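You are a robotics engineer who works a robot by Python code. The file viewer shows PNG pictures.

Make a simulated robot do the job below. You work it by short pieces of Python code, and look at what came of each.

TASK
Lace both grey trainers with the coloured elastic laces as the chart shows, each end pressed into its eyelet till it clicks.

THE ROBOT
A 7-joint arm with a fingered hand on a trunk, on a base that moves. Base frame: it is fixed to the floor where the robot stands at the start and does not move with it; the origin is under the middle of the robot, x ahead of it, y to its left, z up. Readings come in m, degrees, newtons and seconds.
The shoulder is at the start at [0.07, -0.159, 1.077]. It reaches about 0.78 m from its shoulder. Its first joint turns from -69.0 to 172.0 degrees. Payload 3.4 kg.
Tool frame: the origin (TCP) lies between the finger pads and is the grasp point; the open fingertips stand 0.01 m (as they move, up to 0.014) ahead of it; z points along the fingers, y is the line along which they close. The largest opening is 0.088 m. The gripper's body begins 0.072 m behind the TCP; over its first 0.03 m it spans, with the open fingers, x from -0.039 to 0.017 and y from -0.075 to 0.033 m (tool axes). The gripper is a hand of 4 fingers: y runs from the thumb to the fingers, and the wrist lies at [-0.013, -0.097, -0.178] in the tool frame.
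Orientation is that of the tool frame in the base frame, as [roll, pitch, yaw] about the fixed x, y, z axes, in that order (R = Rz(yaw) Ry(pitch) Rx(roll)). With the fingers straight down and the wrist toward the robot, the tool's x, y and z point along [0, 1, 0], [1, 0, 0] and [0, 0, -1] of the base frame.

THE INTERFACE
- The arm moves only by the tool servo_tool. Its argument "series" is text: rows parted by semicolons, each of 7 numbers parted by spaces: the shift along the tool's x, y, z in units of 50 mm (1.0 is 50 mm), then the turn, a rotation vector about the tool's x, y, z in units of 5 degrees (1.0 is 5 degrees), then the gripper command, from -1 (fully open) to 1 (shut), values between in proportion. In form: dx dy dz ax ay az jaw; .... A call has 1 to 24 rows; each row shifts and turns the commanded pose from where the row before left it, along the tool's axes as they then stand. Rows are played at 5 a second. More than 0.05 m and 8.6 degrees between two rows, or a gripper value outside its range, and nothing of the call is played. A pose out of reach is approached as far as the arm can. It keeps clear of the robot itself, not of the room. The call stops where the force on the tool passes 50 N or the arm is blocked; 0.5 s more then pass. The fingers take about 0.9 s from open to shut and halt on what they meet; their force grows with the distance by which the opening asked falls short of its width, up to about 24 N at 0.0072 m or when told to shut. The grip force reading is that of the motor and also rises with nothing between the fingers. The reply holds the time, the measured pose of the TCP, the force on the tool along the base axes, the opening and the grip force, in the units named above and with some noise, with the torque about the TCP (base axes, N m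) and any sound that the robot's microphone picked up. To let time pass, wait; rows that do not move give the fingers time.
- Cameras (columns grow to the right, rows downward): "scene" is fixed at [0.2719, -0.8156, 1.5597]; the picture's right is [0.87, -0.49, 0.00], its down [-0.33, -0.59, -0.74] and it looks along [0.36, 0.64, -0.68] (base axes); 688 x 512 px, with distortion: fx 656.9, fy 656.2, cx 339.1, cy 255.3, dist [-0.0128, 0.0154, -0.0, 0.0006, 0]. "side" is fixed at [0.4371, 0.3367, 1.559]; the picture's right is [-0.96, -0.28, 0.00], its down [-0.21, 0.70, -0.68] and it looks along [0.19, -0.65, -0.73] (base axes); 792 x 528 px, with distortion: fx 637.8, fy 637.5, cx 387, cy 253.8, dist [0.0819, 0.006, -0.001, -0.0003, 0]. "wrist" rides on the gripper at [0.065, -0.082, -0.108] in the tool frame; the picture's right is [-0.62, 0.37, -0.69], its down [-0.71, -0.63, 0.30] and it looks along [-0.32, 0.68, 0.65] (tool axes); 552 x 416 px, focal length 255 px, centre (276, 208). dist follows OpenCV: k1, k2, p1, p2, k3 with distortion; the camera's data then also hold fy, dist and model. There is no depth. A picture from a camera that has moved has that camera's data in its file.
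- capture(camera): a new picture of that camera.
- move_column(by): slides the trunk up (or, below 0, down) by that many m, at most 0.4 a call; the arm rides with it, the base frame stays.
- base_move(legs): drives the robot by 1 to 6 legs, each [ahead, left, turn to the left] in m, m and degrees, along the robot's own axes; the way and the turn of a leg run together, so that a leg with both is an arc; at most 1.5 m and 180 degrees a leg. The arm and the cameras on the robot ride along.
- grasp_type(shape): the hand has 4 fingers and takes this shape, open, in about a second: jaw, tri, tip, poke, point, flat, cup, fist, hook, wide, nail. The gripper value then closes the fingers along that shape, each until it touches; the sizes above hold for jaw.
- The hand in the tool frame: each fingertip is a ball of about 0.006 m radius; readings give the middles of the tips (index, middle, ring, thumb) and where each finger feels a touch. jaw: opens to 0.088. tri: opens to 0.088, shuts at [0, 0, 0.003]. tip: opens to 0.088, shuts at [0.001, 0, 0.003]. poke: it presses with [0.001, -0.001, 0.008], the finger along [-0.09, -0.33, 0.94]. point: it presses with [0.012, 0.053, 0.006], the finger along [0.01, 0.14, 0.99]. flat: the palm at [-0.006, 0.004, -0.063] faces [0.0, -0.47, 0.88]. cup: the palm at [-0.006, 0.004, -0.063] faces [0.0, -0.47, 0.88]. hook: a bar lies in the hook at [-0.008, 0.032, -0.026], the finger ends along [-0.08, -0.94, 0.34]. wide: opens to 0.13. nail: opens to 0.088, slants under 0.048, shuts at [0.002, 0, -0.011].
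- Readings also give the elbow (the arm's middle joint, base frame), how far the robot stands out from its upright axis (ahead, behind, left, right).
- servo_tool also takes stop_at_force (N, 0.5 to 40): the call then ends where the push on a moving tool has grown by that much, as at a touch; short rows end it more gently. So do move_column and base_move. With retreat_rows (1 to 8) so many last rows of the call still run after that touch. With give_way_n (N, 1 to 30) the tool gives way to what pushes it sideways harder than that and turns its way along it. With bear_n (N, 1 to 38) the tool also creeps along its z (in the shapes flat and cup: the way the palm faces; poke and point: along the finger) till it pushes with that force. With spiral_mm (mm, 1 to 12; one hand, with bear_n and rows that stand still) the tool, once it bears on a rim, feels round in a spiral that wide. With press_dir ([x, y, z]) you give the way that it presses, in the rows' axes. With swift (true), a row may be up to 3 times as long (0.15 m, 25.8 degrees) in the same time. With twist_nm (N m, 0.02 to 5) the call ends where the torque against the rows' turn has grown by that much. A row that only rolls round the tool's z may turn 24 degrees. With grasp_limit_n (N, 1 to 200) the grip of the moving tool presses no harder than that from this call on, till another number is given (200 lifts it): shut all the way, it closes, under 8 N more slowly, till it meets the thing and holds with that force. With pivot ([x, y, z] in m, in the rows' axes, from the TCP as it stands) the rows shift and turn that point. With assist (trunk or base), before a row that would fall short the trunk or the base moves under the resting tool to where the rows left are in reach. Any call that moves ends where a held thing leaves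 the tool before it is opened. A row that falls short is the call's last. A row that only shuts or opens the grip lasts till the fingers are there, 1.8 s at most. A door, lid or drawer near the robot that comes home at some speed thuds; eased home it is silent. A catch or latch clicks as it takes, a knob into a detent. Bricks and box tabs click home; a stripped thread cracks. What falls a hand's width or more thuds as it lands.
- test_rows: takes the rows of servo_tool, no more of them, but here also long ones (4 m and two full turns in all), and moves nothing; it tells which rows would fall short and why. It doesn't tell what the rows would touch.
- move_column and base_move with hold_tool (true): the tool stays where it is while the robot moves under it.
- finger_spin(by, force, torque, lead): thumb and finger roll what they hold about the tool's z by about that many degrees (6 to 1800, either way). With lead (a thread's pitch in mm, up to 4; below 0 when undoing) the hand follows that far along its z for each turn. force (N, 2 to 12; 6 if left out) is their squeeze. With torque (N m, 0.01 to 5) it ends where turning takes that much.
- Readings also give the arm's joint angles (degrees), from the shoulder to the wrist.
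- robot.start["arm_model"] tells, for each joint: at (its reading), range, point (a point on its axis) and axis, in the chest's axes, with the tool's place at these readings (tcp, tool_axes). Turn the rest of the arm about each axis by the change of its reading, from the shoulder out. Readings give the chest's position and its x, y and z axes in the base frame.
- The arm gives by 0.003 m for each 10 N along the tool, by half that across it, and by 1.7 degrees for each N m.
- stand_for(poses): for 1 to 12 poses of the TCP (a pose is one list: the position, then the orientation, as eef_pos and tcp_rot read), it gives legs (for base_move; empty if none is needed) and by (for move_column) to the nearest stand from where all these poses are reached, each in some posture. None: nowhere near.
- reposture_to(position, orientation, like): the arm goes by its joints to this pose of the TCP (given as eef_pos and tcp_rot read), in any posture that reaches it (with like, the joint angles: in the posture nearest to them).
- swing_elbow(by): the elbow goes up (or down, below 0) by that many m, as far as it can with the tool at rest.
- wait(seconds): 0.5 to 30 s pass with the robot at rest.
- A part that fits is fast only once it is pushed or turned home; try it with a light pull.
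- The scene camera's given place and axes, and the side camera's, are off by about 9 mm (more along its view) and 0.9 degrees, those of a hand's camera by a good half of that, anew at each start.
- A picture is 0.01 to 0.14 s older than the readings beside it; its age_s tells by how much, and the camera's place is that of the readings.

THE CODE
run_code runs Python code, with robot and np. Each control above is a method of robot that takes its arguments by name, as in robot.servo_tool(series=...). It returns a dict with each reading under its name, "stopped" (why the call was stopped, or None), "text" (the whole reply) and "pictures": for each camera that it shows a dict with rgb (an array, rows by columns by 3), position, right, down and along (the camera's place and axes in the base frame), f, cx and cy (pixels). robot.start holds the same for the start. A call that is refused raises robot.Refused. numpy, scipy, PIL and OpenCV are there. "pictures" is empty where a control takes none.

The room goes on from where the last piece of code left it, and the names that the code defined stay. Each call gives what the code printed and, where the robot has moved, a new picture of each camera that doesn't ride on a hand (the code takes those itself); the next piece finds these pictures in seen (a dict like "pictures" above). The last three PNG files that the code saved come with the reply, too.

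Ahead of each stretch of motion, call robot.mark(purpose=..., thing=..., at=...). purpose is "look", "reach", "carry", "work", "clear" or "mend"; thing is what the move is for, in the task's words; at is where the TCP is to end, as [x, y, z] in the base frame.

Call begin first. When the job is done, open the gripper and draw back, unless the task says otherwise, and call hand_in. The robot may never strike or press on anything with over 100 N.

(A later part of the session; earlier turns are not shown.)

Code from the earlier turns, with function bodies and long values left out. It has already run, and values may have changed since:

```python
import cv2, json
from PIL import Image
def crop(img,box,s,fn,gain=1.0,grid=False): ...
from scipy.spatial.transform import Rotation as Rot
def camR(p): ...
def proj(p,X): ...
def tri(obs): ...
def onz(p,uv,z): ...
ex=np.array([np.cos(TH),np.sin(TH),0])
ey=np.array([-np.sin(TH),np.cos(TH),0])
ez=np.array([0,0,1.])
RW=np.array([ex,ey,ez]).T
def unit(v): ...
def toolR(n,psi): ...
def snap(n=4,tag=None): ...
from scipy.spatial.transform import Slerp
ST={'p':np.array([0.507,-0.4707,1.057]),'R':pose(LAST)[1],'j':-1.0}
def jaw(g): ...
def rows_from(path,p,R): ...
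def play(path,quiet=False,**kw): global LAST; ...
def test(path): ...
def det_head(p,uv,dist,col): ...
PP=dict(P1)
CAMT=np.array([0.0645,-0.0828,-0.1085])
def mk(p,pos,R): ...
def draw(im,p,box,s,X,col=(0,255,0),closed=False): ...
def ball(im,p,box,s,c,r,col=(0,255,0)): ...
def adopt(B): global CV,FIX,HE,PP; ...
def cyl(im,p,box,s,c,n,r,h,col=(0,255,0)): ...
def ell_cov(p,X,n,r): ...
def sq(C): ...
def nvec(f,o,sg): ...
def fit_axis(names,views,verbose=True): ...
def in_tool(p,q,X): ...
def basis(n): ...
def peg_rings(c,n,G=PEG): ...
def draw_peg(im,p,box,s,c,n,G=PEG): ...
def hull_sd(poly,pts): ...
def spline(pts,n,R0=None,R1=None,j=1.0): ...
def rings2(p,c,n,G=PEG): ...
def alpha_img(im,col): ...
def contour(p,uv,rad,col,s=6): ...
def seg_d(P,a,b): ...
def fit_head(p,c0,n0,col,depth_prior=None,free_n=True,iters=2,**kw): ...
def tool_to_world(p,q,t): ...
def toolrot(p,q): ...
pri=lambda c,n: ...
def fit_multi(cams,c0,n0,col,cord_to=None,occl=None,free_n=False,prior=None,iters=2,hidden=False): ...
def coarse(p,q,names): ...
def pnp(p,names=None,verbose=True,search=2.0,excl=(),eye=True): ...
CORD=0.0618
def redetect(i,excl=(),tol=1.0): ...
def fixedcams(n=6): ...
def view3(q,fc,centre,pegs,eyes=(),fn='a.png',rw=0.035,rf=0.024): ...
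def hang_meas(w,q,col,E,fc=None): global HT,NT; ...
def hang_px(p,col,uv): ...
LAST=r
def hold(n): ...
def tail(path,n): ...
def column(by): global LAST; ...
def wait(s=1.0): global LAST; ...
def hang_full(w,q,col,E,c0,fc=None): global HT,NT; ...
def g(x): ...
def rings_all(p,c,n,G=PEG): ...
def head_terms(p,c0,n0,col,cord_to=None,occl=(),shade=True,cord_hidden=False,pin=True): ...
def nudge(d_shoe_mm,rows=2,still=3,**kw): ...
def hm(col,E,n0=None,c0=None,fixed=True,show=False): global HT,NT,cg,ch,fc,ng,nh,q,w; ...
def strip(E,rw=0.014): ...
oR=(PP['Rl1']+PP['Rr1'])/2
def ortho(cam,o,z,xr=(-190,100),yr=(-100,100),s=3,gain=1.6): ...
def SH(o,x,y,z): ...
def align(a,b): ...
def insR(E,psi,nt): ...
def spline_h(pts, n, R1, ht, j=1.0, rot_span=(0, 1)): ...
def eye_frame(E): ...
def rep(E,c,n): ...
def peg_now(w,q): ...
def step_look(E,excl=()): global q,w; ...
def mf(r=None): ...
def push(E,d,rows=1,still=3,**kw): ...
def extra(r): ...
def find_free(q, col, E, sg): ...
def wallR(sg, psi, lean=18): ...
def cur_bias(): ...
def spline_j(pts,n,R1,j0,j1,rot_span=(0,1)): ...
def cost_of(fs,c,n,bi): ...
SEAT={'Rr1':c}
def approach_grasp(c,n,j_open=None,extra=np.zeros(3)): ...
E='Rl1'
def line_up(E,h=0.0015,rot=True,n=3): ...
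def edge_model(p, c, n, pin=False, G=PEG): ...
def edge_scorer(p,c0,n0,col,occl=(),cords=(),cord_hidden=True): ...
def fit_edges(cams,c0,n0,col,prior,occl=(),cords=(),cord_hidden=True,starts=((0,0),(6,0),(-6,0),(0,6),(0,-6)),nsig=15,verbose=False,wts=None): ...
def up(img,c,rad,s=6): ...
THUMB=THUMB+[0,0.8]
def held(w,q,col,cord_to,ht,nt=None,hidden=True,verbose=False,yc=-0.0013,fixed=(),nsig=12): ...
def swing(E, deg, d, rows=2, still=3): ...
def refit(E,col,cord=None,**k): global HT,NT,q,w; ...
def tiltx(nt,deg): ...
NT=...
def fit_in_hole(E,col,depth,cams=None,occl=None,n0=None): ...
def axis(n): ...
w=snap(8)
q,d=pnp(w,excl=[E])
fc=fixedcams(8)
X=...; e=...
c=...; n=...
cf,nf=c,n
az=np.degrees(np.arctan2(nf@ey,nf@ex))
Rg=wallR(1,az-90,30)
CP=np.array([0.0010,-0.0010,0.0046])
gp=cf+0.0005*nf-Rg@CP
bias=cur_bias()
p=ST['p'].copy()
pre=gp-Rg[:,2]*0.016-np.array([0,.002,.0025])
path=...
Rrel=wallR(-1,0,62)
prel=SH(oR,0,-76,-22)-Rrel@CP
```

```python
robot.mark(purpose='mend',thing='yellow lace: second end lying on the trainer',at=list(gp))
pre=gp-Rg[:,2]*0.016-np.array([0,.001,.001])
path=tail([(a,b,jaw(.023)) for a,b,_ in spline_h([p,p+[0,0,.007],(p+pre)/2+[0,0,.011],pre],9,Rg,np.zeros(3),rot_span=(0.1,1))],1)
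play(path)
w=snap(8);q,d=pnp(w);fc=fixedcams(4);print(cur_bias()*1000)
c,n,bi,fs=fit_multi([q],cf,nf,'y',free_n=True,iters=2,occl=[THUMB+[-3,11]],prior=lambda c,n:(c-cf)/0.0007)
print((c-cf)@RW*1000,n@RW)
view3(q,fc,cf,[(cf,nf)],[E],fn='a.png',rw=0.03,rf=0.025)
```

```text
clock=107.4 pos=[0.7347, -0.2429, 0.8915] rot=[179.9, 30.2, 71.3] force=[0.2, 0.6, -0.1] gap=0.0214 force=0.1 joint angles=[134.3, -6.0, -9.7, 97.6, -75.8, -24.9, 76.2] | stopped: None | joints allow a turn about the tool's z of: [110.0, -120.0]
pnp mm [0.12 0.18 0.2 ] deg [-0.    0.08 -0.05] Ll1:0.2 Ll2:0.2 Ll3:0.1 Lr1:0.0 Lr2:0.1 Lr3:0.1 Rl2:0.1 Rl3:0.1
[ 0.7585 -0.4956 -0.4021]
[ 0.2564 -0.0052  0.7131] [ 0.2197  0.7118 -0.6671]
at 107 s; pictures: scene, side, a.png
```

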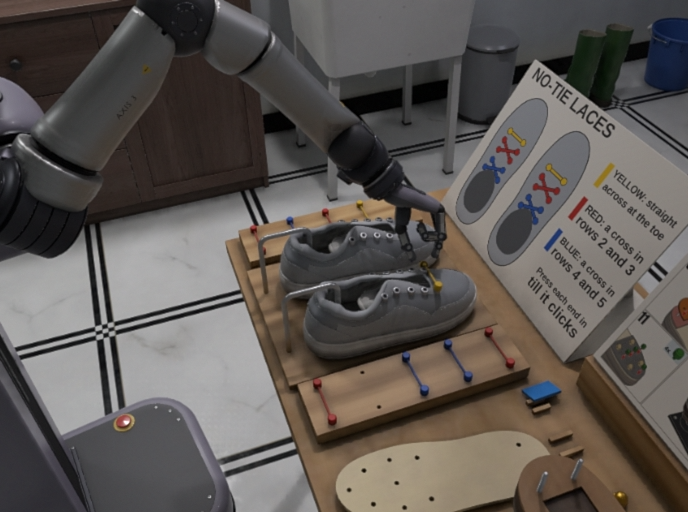

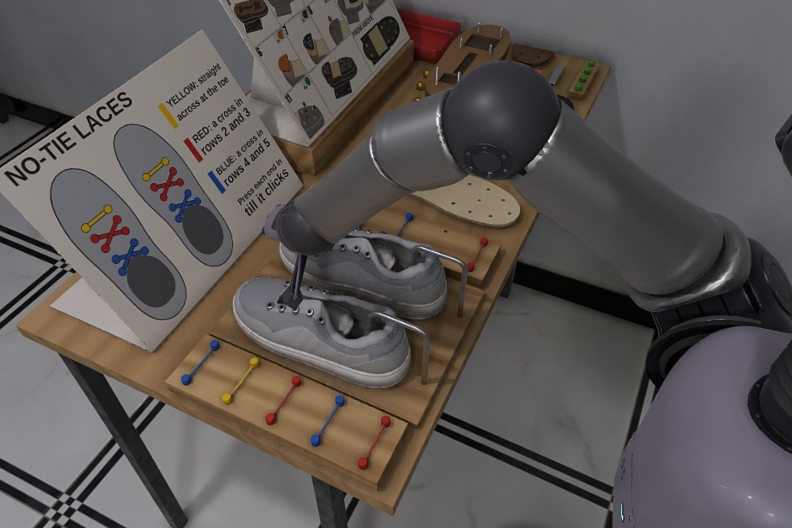

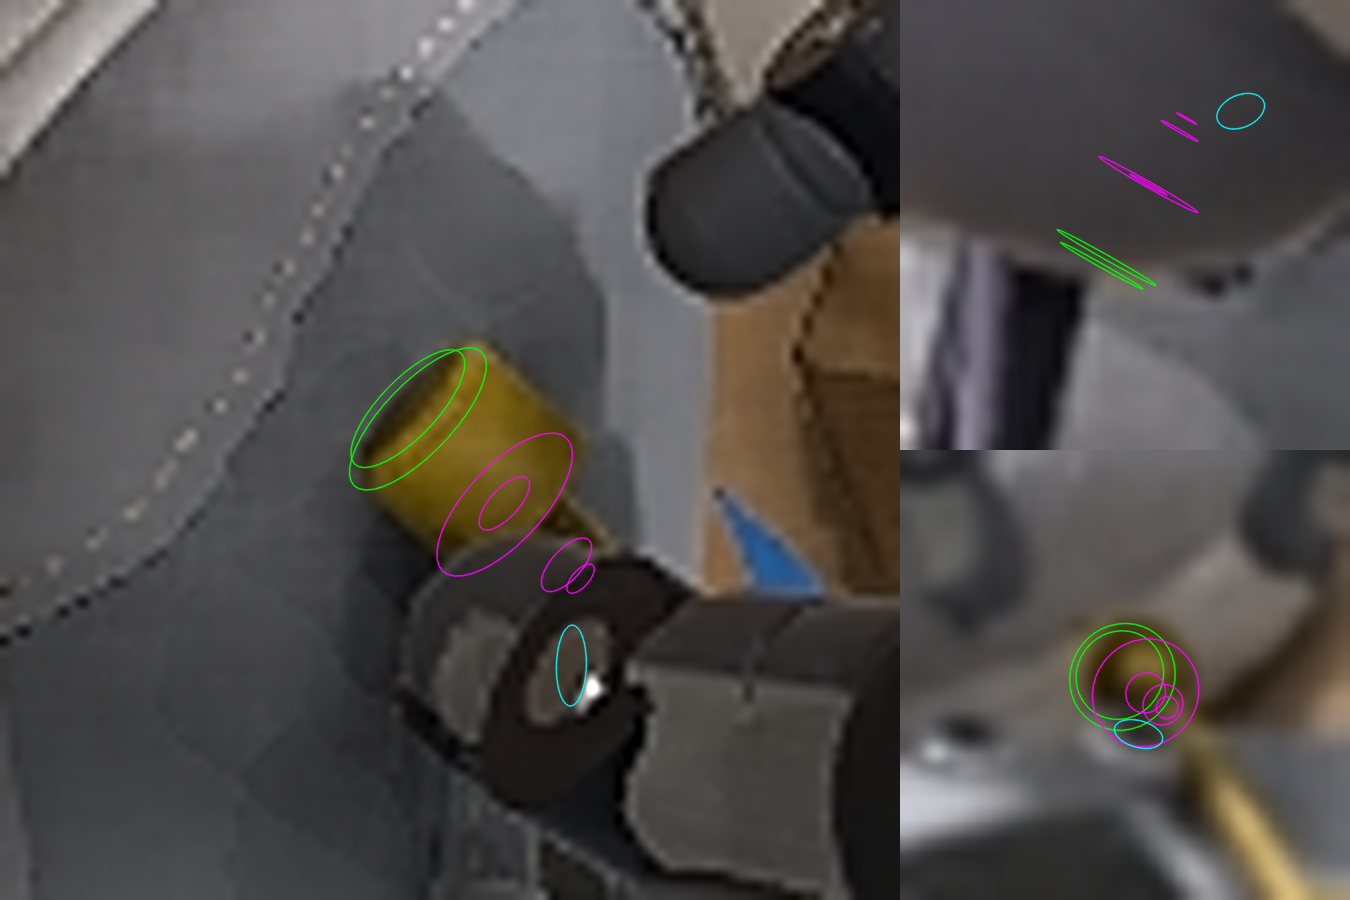

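```python
cf=cf+np.array([0,0,.0008]);nf=unit(RW@np.array([.16,.78,-.6]));Rg=wallR(1,-11,36)
gp=cf+0.0003*nf-Rg@CP;bias=cur_bias();print('camera at',(gp+Rg@CAMT-oR)@RW*1000)
p=ST['p'].copy();g=gp-bias;z=Rg[:,2];sl=Slerp([0,1],Rot.from_matrix([ST['R'],Rg]));j=ST['j']
play([((p+g-z*.008)/2,sl(.6).as_matrix(),j),(g-z*.007,Rg,j),(g-z*.003,Rg,j),(g-z*.001,Rg,j),(g,Rg,j),(g,Rg,j),(g,Rg,j)])
w=snap(4);q,d=pnp(w,verbose=False);e=in_tool(w,q,cf)-CP;print('off',e*1000)
view3(q,[],cf,[(cf,nf)],[E],fn='b.png',rw=0.03)
```

```text
camera at [-50.6792 167.6873  47.3604]
clock=109.7 pos=[0.7334, -0.2481, 0.8796] rot=[-180.0, 36.0, 69.0] force=[0.6, 1.0, 2.3] gap=0.0226 force=0.0 joint angles=[130.1, -8.5, -10.2, 94.7, -73.9, -30.5, 75.9] | stopped: None | mean force: [0.13, 0.94, 1.12] / touch: [-, -, -, [-0.0045, -0.0191, 0.0095]] / joints allow a turn about the tool's z of: [100.0, -120.0]
off [-0.5369 -0.4793  0.5612]
at 110 s; pictures: scene, side, b.png
```

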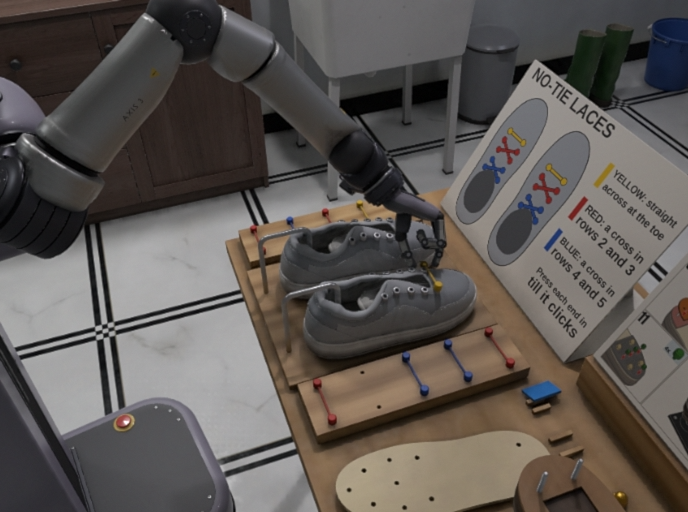

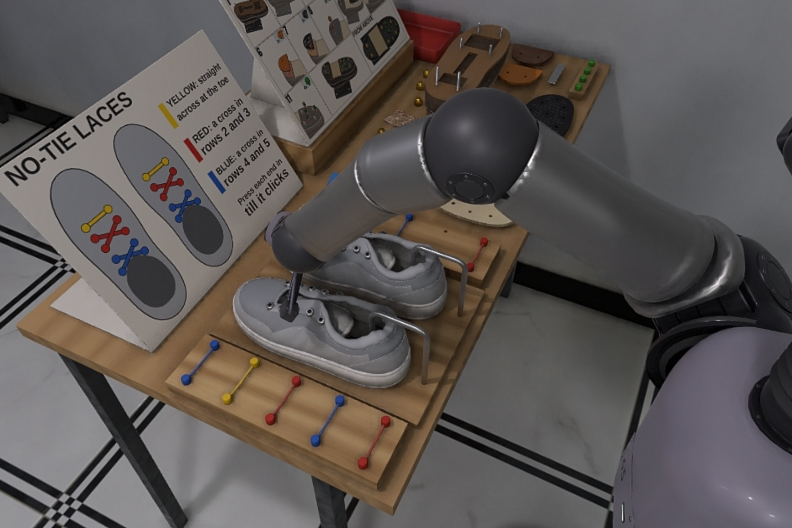

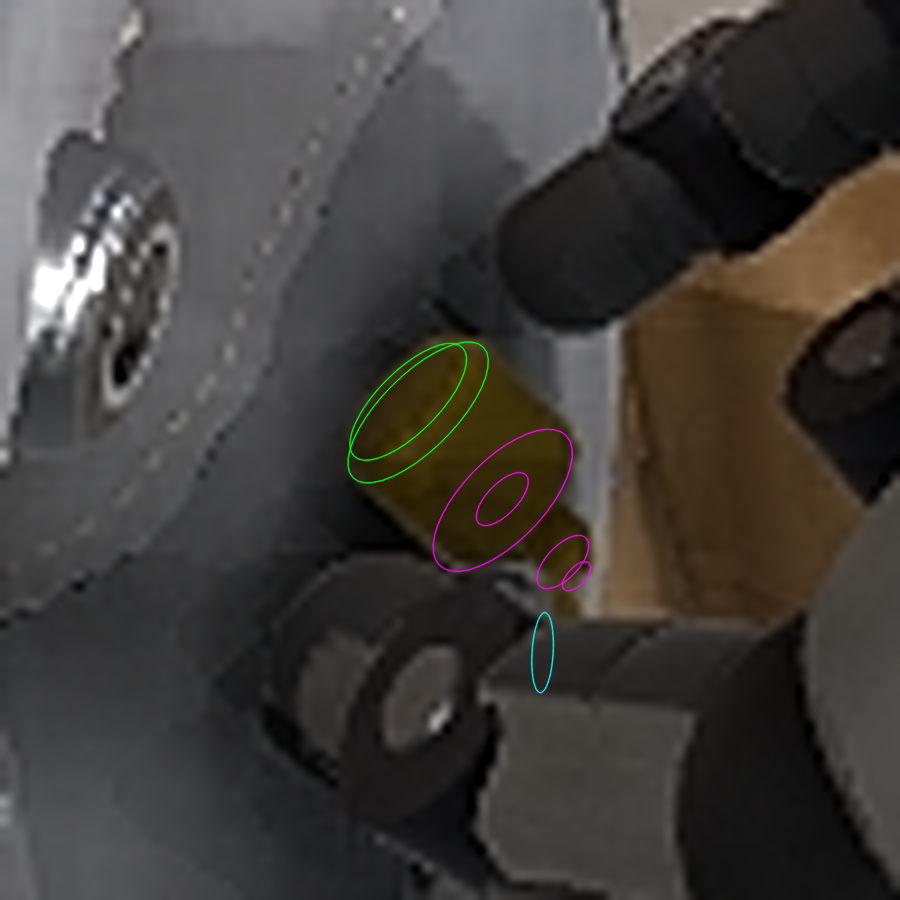

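```python
p=ST['p'].copy();R=ST['R']
play([(p,R,1.0)]*3,grasp_limit_n=5)
if 'touch' in LAST:
    up_=unit(-R[:,2]*0.5+ez*0.7-ey*0.45)
    play(tail([(p+up_*z,R,1.0) for z in (.002,.005,.009)],1))
w=snap(6);q,d=pnp(w,verbose=False);fc=fixedcams(4)
view3(q,fc,tool_to_world(w,q,CP),[],[],fn='b.png',rw=0.03)
```

```text
clock=111.5 pos=[0.7317, -0.2466, 0.88] rot=[-180.0, 36.0, 68.9] force=[-0.3, 2.1, 0.8] gap=0.007 force=5.3 joint angles=[130.1, -8.6, -10.1, 94.7, -73.8, -30.6, 76.0] | stopped: None | mean force: [-0.04, 1.74, 1.74] / touch: [[0.0011, 0.0032, 0.0036], -, -, [-0.002, -0.0109, 0.0048]] / joints allow a turn about the tool's z of: [100.0, -120.0]
clock=112.5 pos=[0.7316, -0.251, 0.8889] rot=[-179.9, 35.9, 68.9] force=[-1.1, -0.5, 0.8] gap=0.0055 force=2.6 joint angles=[131.5, -8.0, -10.1, 95.1, -73.4, -30.7, 74.4] | stopped: None | touch: [[0.0011, 0.0026, 0.0033], -, -, [0.0007, -0.0093, 0.0028]] / joints allow a turn about the tool's z of: [100.0, -120.0]
at 113 s; pictures: scene, side, b.png
```

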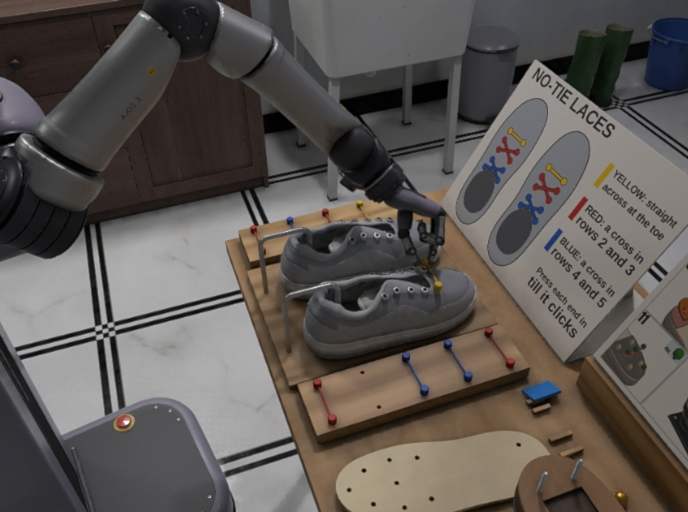

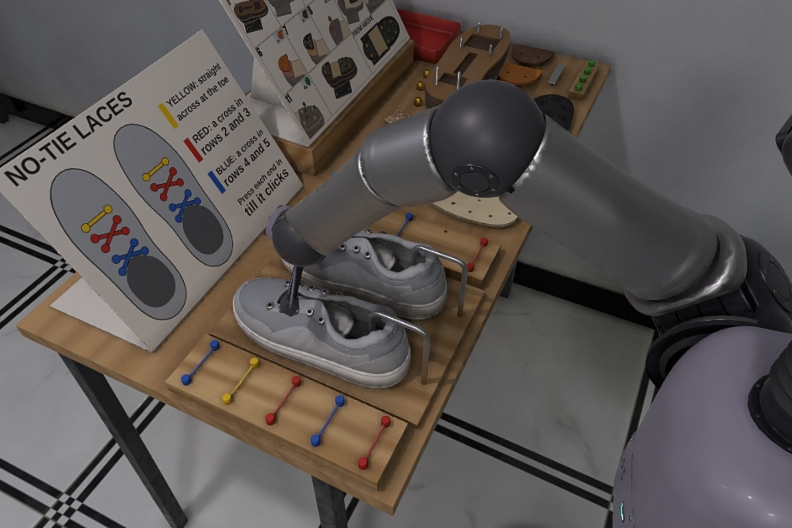

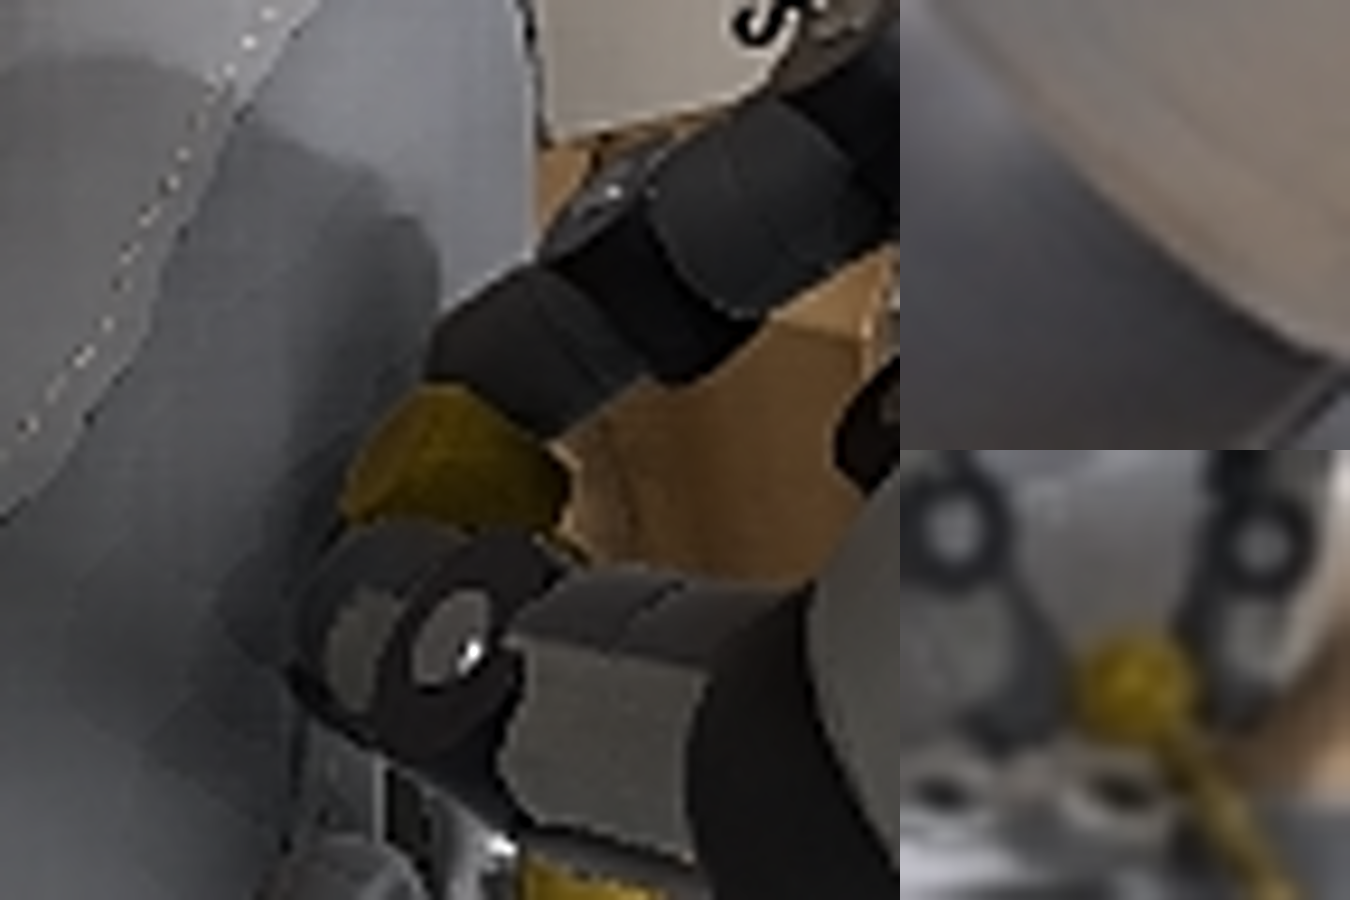

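```python
bias=cur_bias();HT=np.array([.001,-.0025,.004]);c0=tool_to_world(w,q,HT)
Rrel=wallR(-1,-12,62)
pts=[c0,SH(oR,10,24,20),SH(oR,14,-10,36),SH(oR,10,-52,30),SH(oR,3,-74,4),SH(oR,1,-77,-17)]
path=tail(spline_h([p_-bias for p_ in pts],22,Rrel,HT,rot_span=(0.1,0.95)),1);print(test(path))
for p_,R_,_ in path[::3]+path[-1:]:
    print(np.round((p_+R_@HT+bias-oR)@RW*1000),round(1000*np.linalg.norm(p_+R_@HT+bias-SEAT['Rr1'])),'wrist',np.round(p_+R_@np.array([-.013,-.097,-.178]),3),'knuckle',np.round((p_+R_@np.array([-.03,.01,-.024])-oR)@RW*1000),'pin',np.round((p_+R_@(HT-[.013,0,0])-oR)@RW*1000))
```

```text
every row is in reach
fingertips at the last pose, as now bent (base frame): [[0.712, -0.362, 0.866], [0.684, -0.403, 0.883], [0.678, -0.413, 0.873], [0.692, -0.356, 0.866]]
[ 7. 34.  3.] 58 wrist [ 0.675 -0.127  1.042] knuckle [16. 25. 45.] pin [ 4. 25. 11.]
[ 9. 28. 14.] 53 wrist [ 0.673 -0.14   1.057] knuckle [18. 17. 55.] pin [ 6. 19. 22.]
[12. 11. 30.] 43 wrist [ 0.659 -0.194  1.088] knuckle [20. -9. 67.] pin [ 9.  0. 35.]
[ 14. -20.  37.] 34 wrist [ 0.631 -0.285  1.102] knuckle [ 19. -51.  65.] pin [ 10. -31.  37.]
[ 10. -51.  31.] 38 wrist [ 0.596 -0.381  1.074] knuckle [ 13. -91.  44.] pin [  7. -61.  26.]
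[  4. -71.  11.] 48 wrist [ 0.567 -0.447  1.012] knuckle [   7. -113.    9.] pin [  1. -79.   2.]
[  2. -76.  -9.] 55 wrist [ 0.555 -0.474  0.955] knuckle [   4. -117.  -21.] pin [ -1. -82. -19.]
[  1. -77. -17.] 59 wrist [ 0.552 -0.478  0.939] knuckle [   4. -117.  -31.] pin [ -1. -82. -28.]
[  1. -77. -17.] 59 wrist [ 0.552 -0.478  0.939] knuckle [   4. -117.  -31.] pin [ -1. -82. -28.]
at 113 s; pictures: scene, side
```

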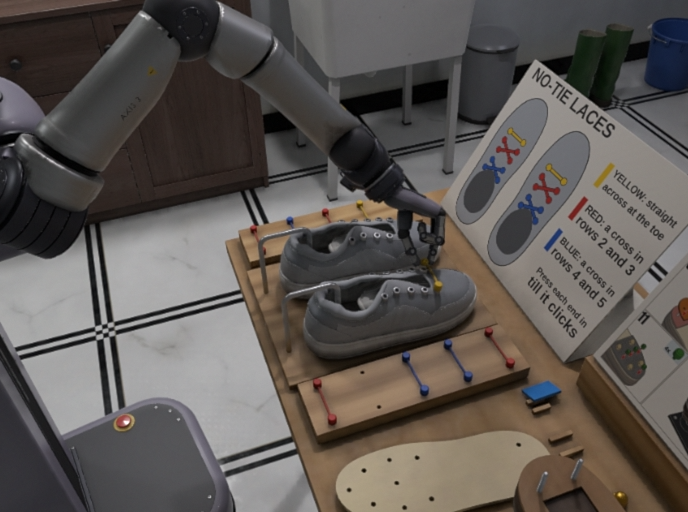

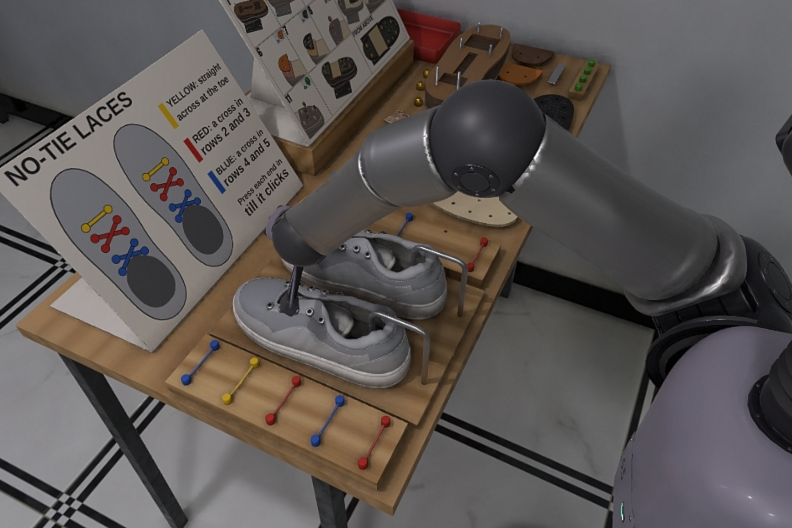

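```python
robot.mark(purpose='mend',thing='yellow lace: hang the second end upright at the outer wall again',at=list(path[-1][0]))
play(path)
w=snap(6);q,d=pnp(w);fc=fixedcams(6)
c,n=tool_to_world(w,q,HT),toolrot(w,q)@np.array([1,0,0.])
view3(q,fc,c,[(c,n)],[],fn='b.png',rw=0.03);crop(w['rgb'],(0,0,552,416),2,'a.png',1.4);print(n@RW)
```

```text
clock=117.6 pos=[0.7042, -0.3615, 0.8663] rot=[179.7, -62.1, 68.0] force=[0.3, -0.1, 0.2] gap=0.0054 force=3.5 joint angles=[111.0, 80.6, 34.2, 72.0, 20.1, -38.6, -42.0] | stopped: None | touch: [[0.0012, 0.0031, 0.0044], -, -, [0.0002, -0.009, 0.0039]] / joints allow a turn about the tool's z of: [110.0, -50.0]
pnp mm [-0.78 -1.74  0.61] deg [-0.07 -0.01  0.07] Lr2:0.0 Rr2:0.1 Rr3:0.2 Rr4:0.3 hRdr:2.5
[0.0946 0.4592 0.8833]
at 118 s; pictures: scene, side, b.png, a.png
```

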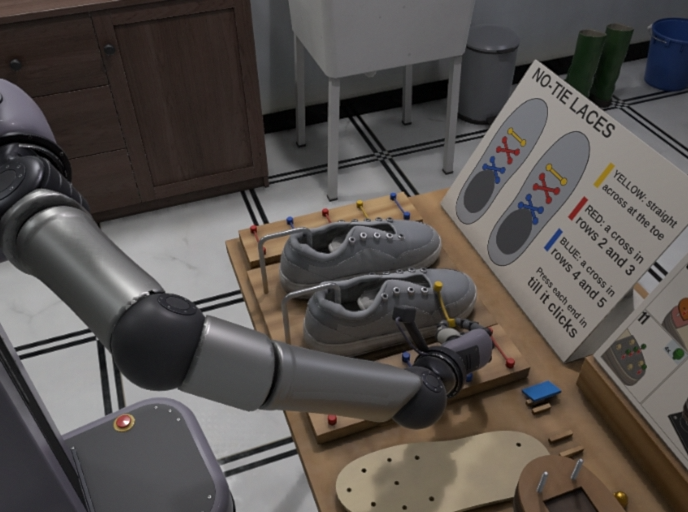

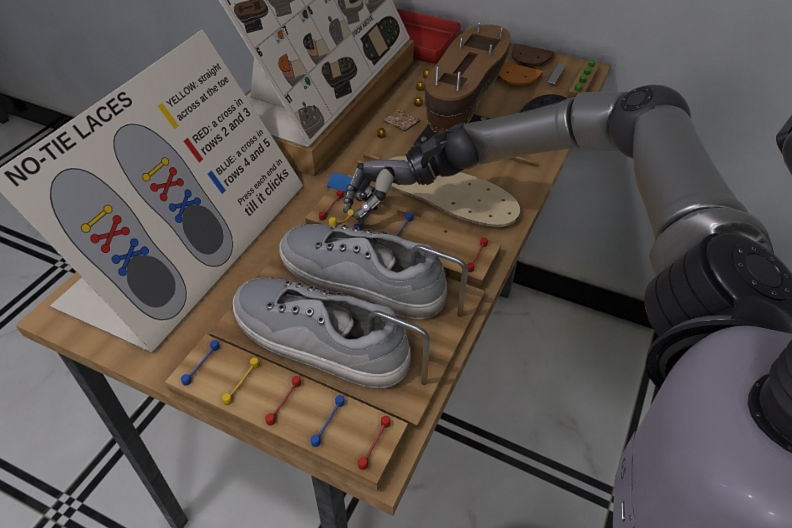

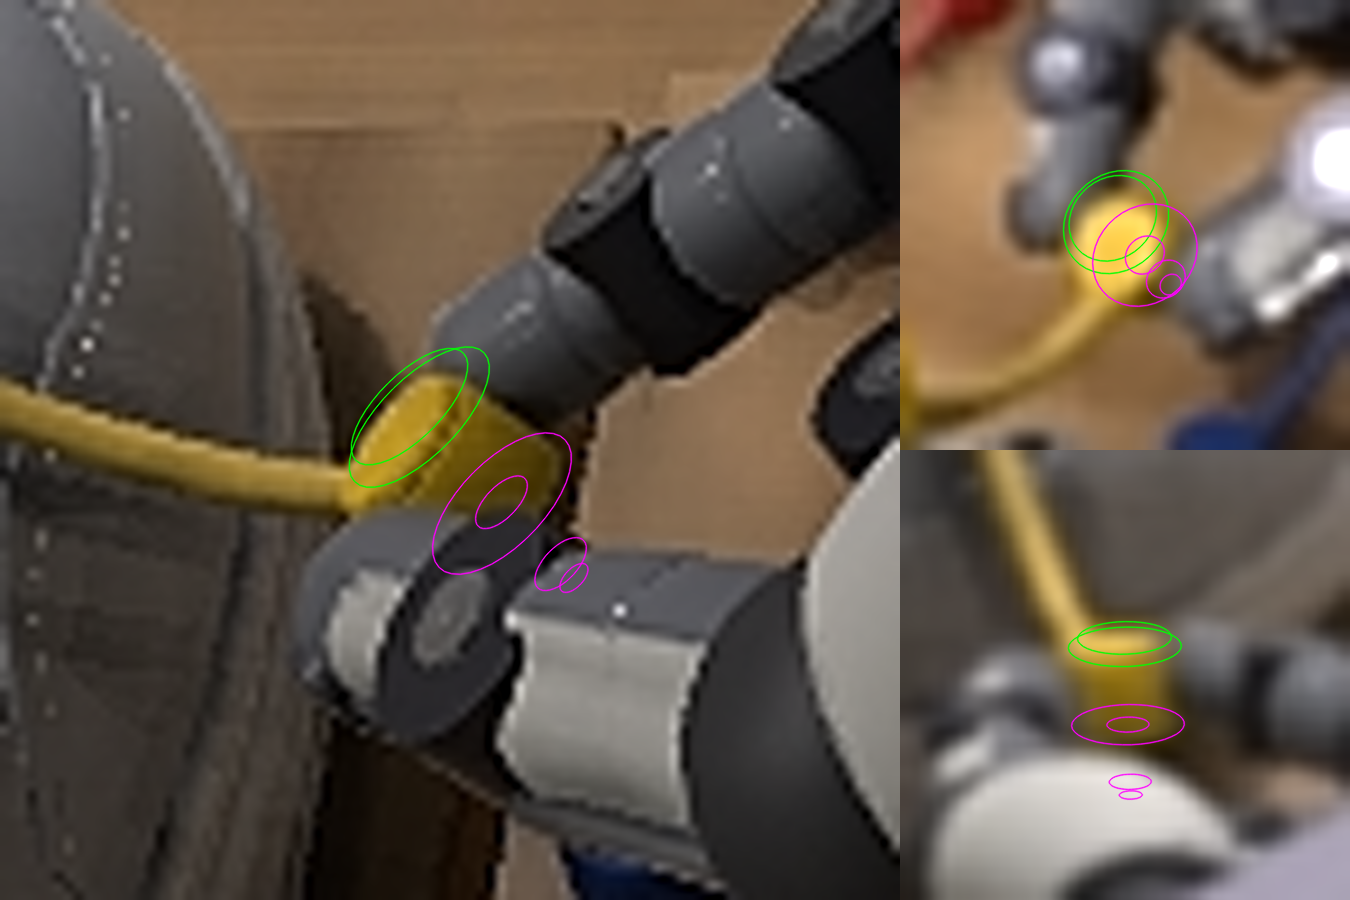

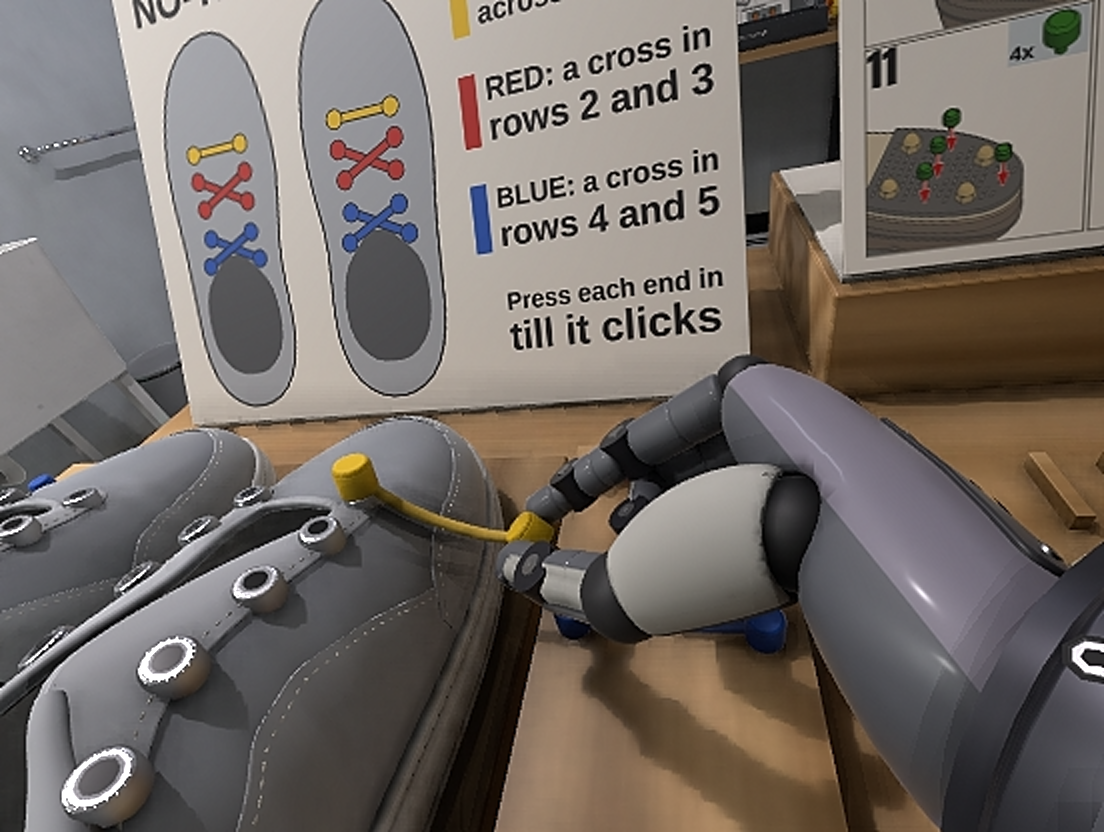

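```python
p=ST['p'].copy();R=ST['R']
play([(p,R,jaw(.023))]*8)
w=snap(8);q,d=pnp(w);fc=fixedcams(8)
view3(q,fc,SH(oR,1,-57,-45),[],[],fn='b.png',rw=0.03,rf=0.03)
```

```text
clock=120.2 pos=[0.7042, -0.3615, 0.8663] rot=[179.7, -62.1, 68.0] force=[-0.8, 0.0, -0.1] gap=0.0204 force=0.0 joint angles=[111.0, 80.6, 34.2, 72.0, 20.1, -38.6, -41.9] | stopped: None | mean force: [0.03, 0.04, 0.22] / joints allow a turn about the tool's z of: [110.0, -50.0]
pnp mm [-0.82 -1.78  0.65] deg [-0.04  0.02  0.07] Lr2:0.0 Rr2:0.1 Rr3:0.2 Rr4:0.2 hRdr:3.4
at 120 s; pictures: scene, side, b.png
```

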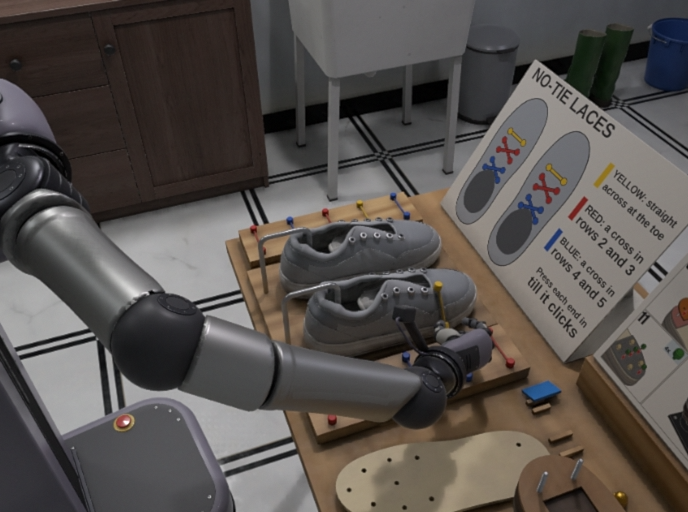

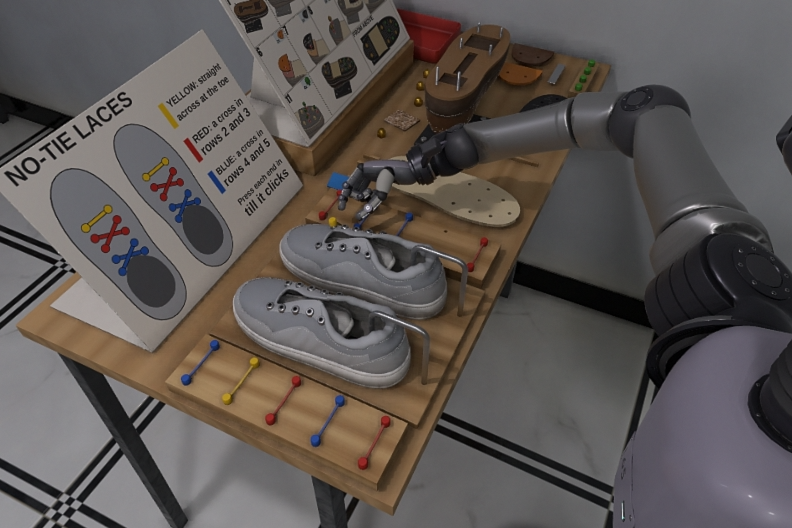

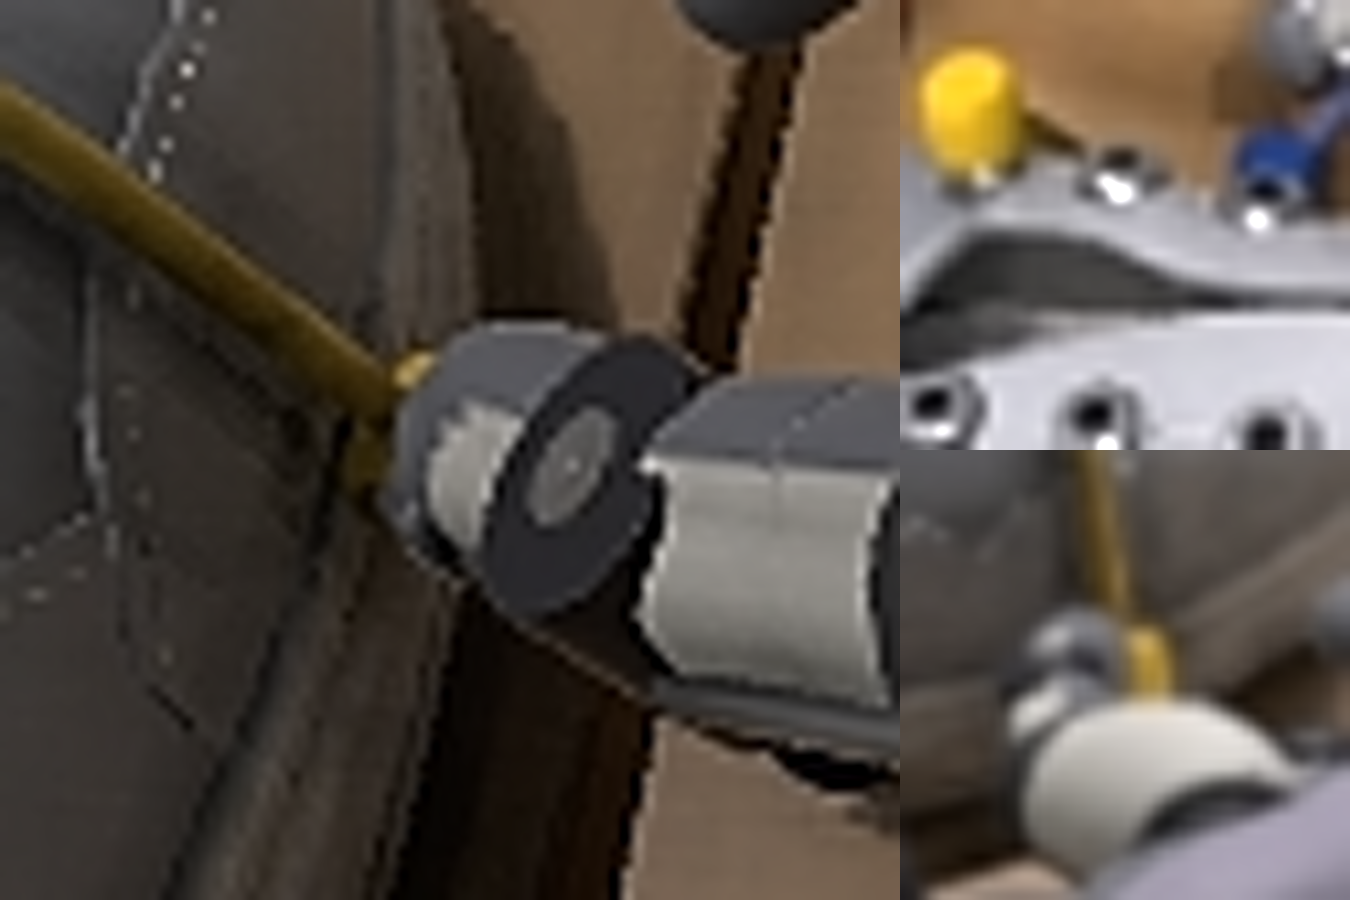

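```python
import inspect, time
print(CP,HT,NT,CORD,THUMB if np.size(THUMB)<40 else np.shape(THUMB))
```

```text
[ 0.001  -0.001   0.0046] [ 0.001  -0.0025  0.004 ] [ 0.1354  0.151  -0.9792] 0.0618 [[250.0312 274.5813]
 [252.5312 270.2063]
 [257.5312 266.7688]
 [262.5312 266.1438]
 [273.1562 268.0188]
 [280.0312 272.7063]
 [276.2812 295.8313]
 [257.5312 293.9563]
 [248.4688 282.0813]]
at 120 s; pictures: none, as the robot has not moved
```

```python
w=snap(4);q,d=pnp(w);fc=fixedcams(6)
cg=SH(oR,1,-57,-45)
view3(q,fc,cg,[(cg,ez)],eyes=['Rl1','Rr1'],fn='a.png',rw=0.06,rf=0.05)
Image.fromarray(cv2.resize(w['rgb'].astype(np.uint8),None,fx=2,fy=2,interpolation=cv2.INTER_CUBIC)).save('b.png')
Image.fromarray(np.vstack([cv2.resize(fc[0]['rgb'].astype(np.uint8),(1188,792)),cv2.resize(fc[1]['rgb'].astype(np.uint8),(1188,884))])).save('c.png')
print(LAST['text'])
```

```text
pnp mm [-0.83 -1.79  0.65] deg [-0.04  0.02  0.06] Lr2:0.0 Rr2:0.1 Rr3:0.2 Rr4:0.2 hRdr:3.4
clock: 120.2
eef_pos: [0.7042, -0.3615, 0.8663]
tcp_rot: [179.7, -62.1, 68.0]
wrist_force: [-0.8, 0.0, -0.1]
mean force: [0.03, 0.04, 0.22]
wrist_torque: [0.0, -0.02, 0.01]
finger_gap: 0.0204
finger_force: 0.0
shape: tip
fingertips: [[0.0002, 0.0183, 0.0041], [-0.0067, -0.003, -0.04], [-0.0211, -0.0061, -0.0473], [0.001, -0.0174, 0.0029]]
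joint angles: [111.0, 80.6, 34.2, 72.0, 20.1, -38.6, -41.9]
elbow: [0.3165, -0.3844, 1.0896]
joints allow a turn about the tool's z of: [110.0, -50.0]
trunk travel left (down, up): [-0.711, 0.129]
robot x, y, heading: [0.181, 0.0508, -0.2]
stands out: [0.554, 0.244, 0.246, 0.579]
chest position: [0.1796, 0.0469, 1.0874]
chest axes: [[1.0, -0.0015, -0.0002], [0.0015, 1.0, 0.002], [0.0002, -0.002, 1.0]]
at 120 s; pictures: a.png, b.png, c.png
```

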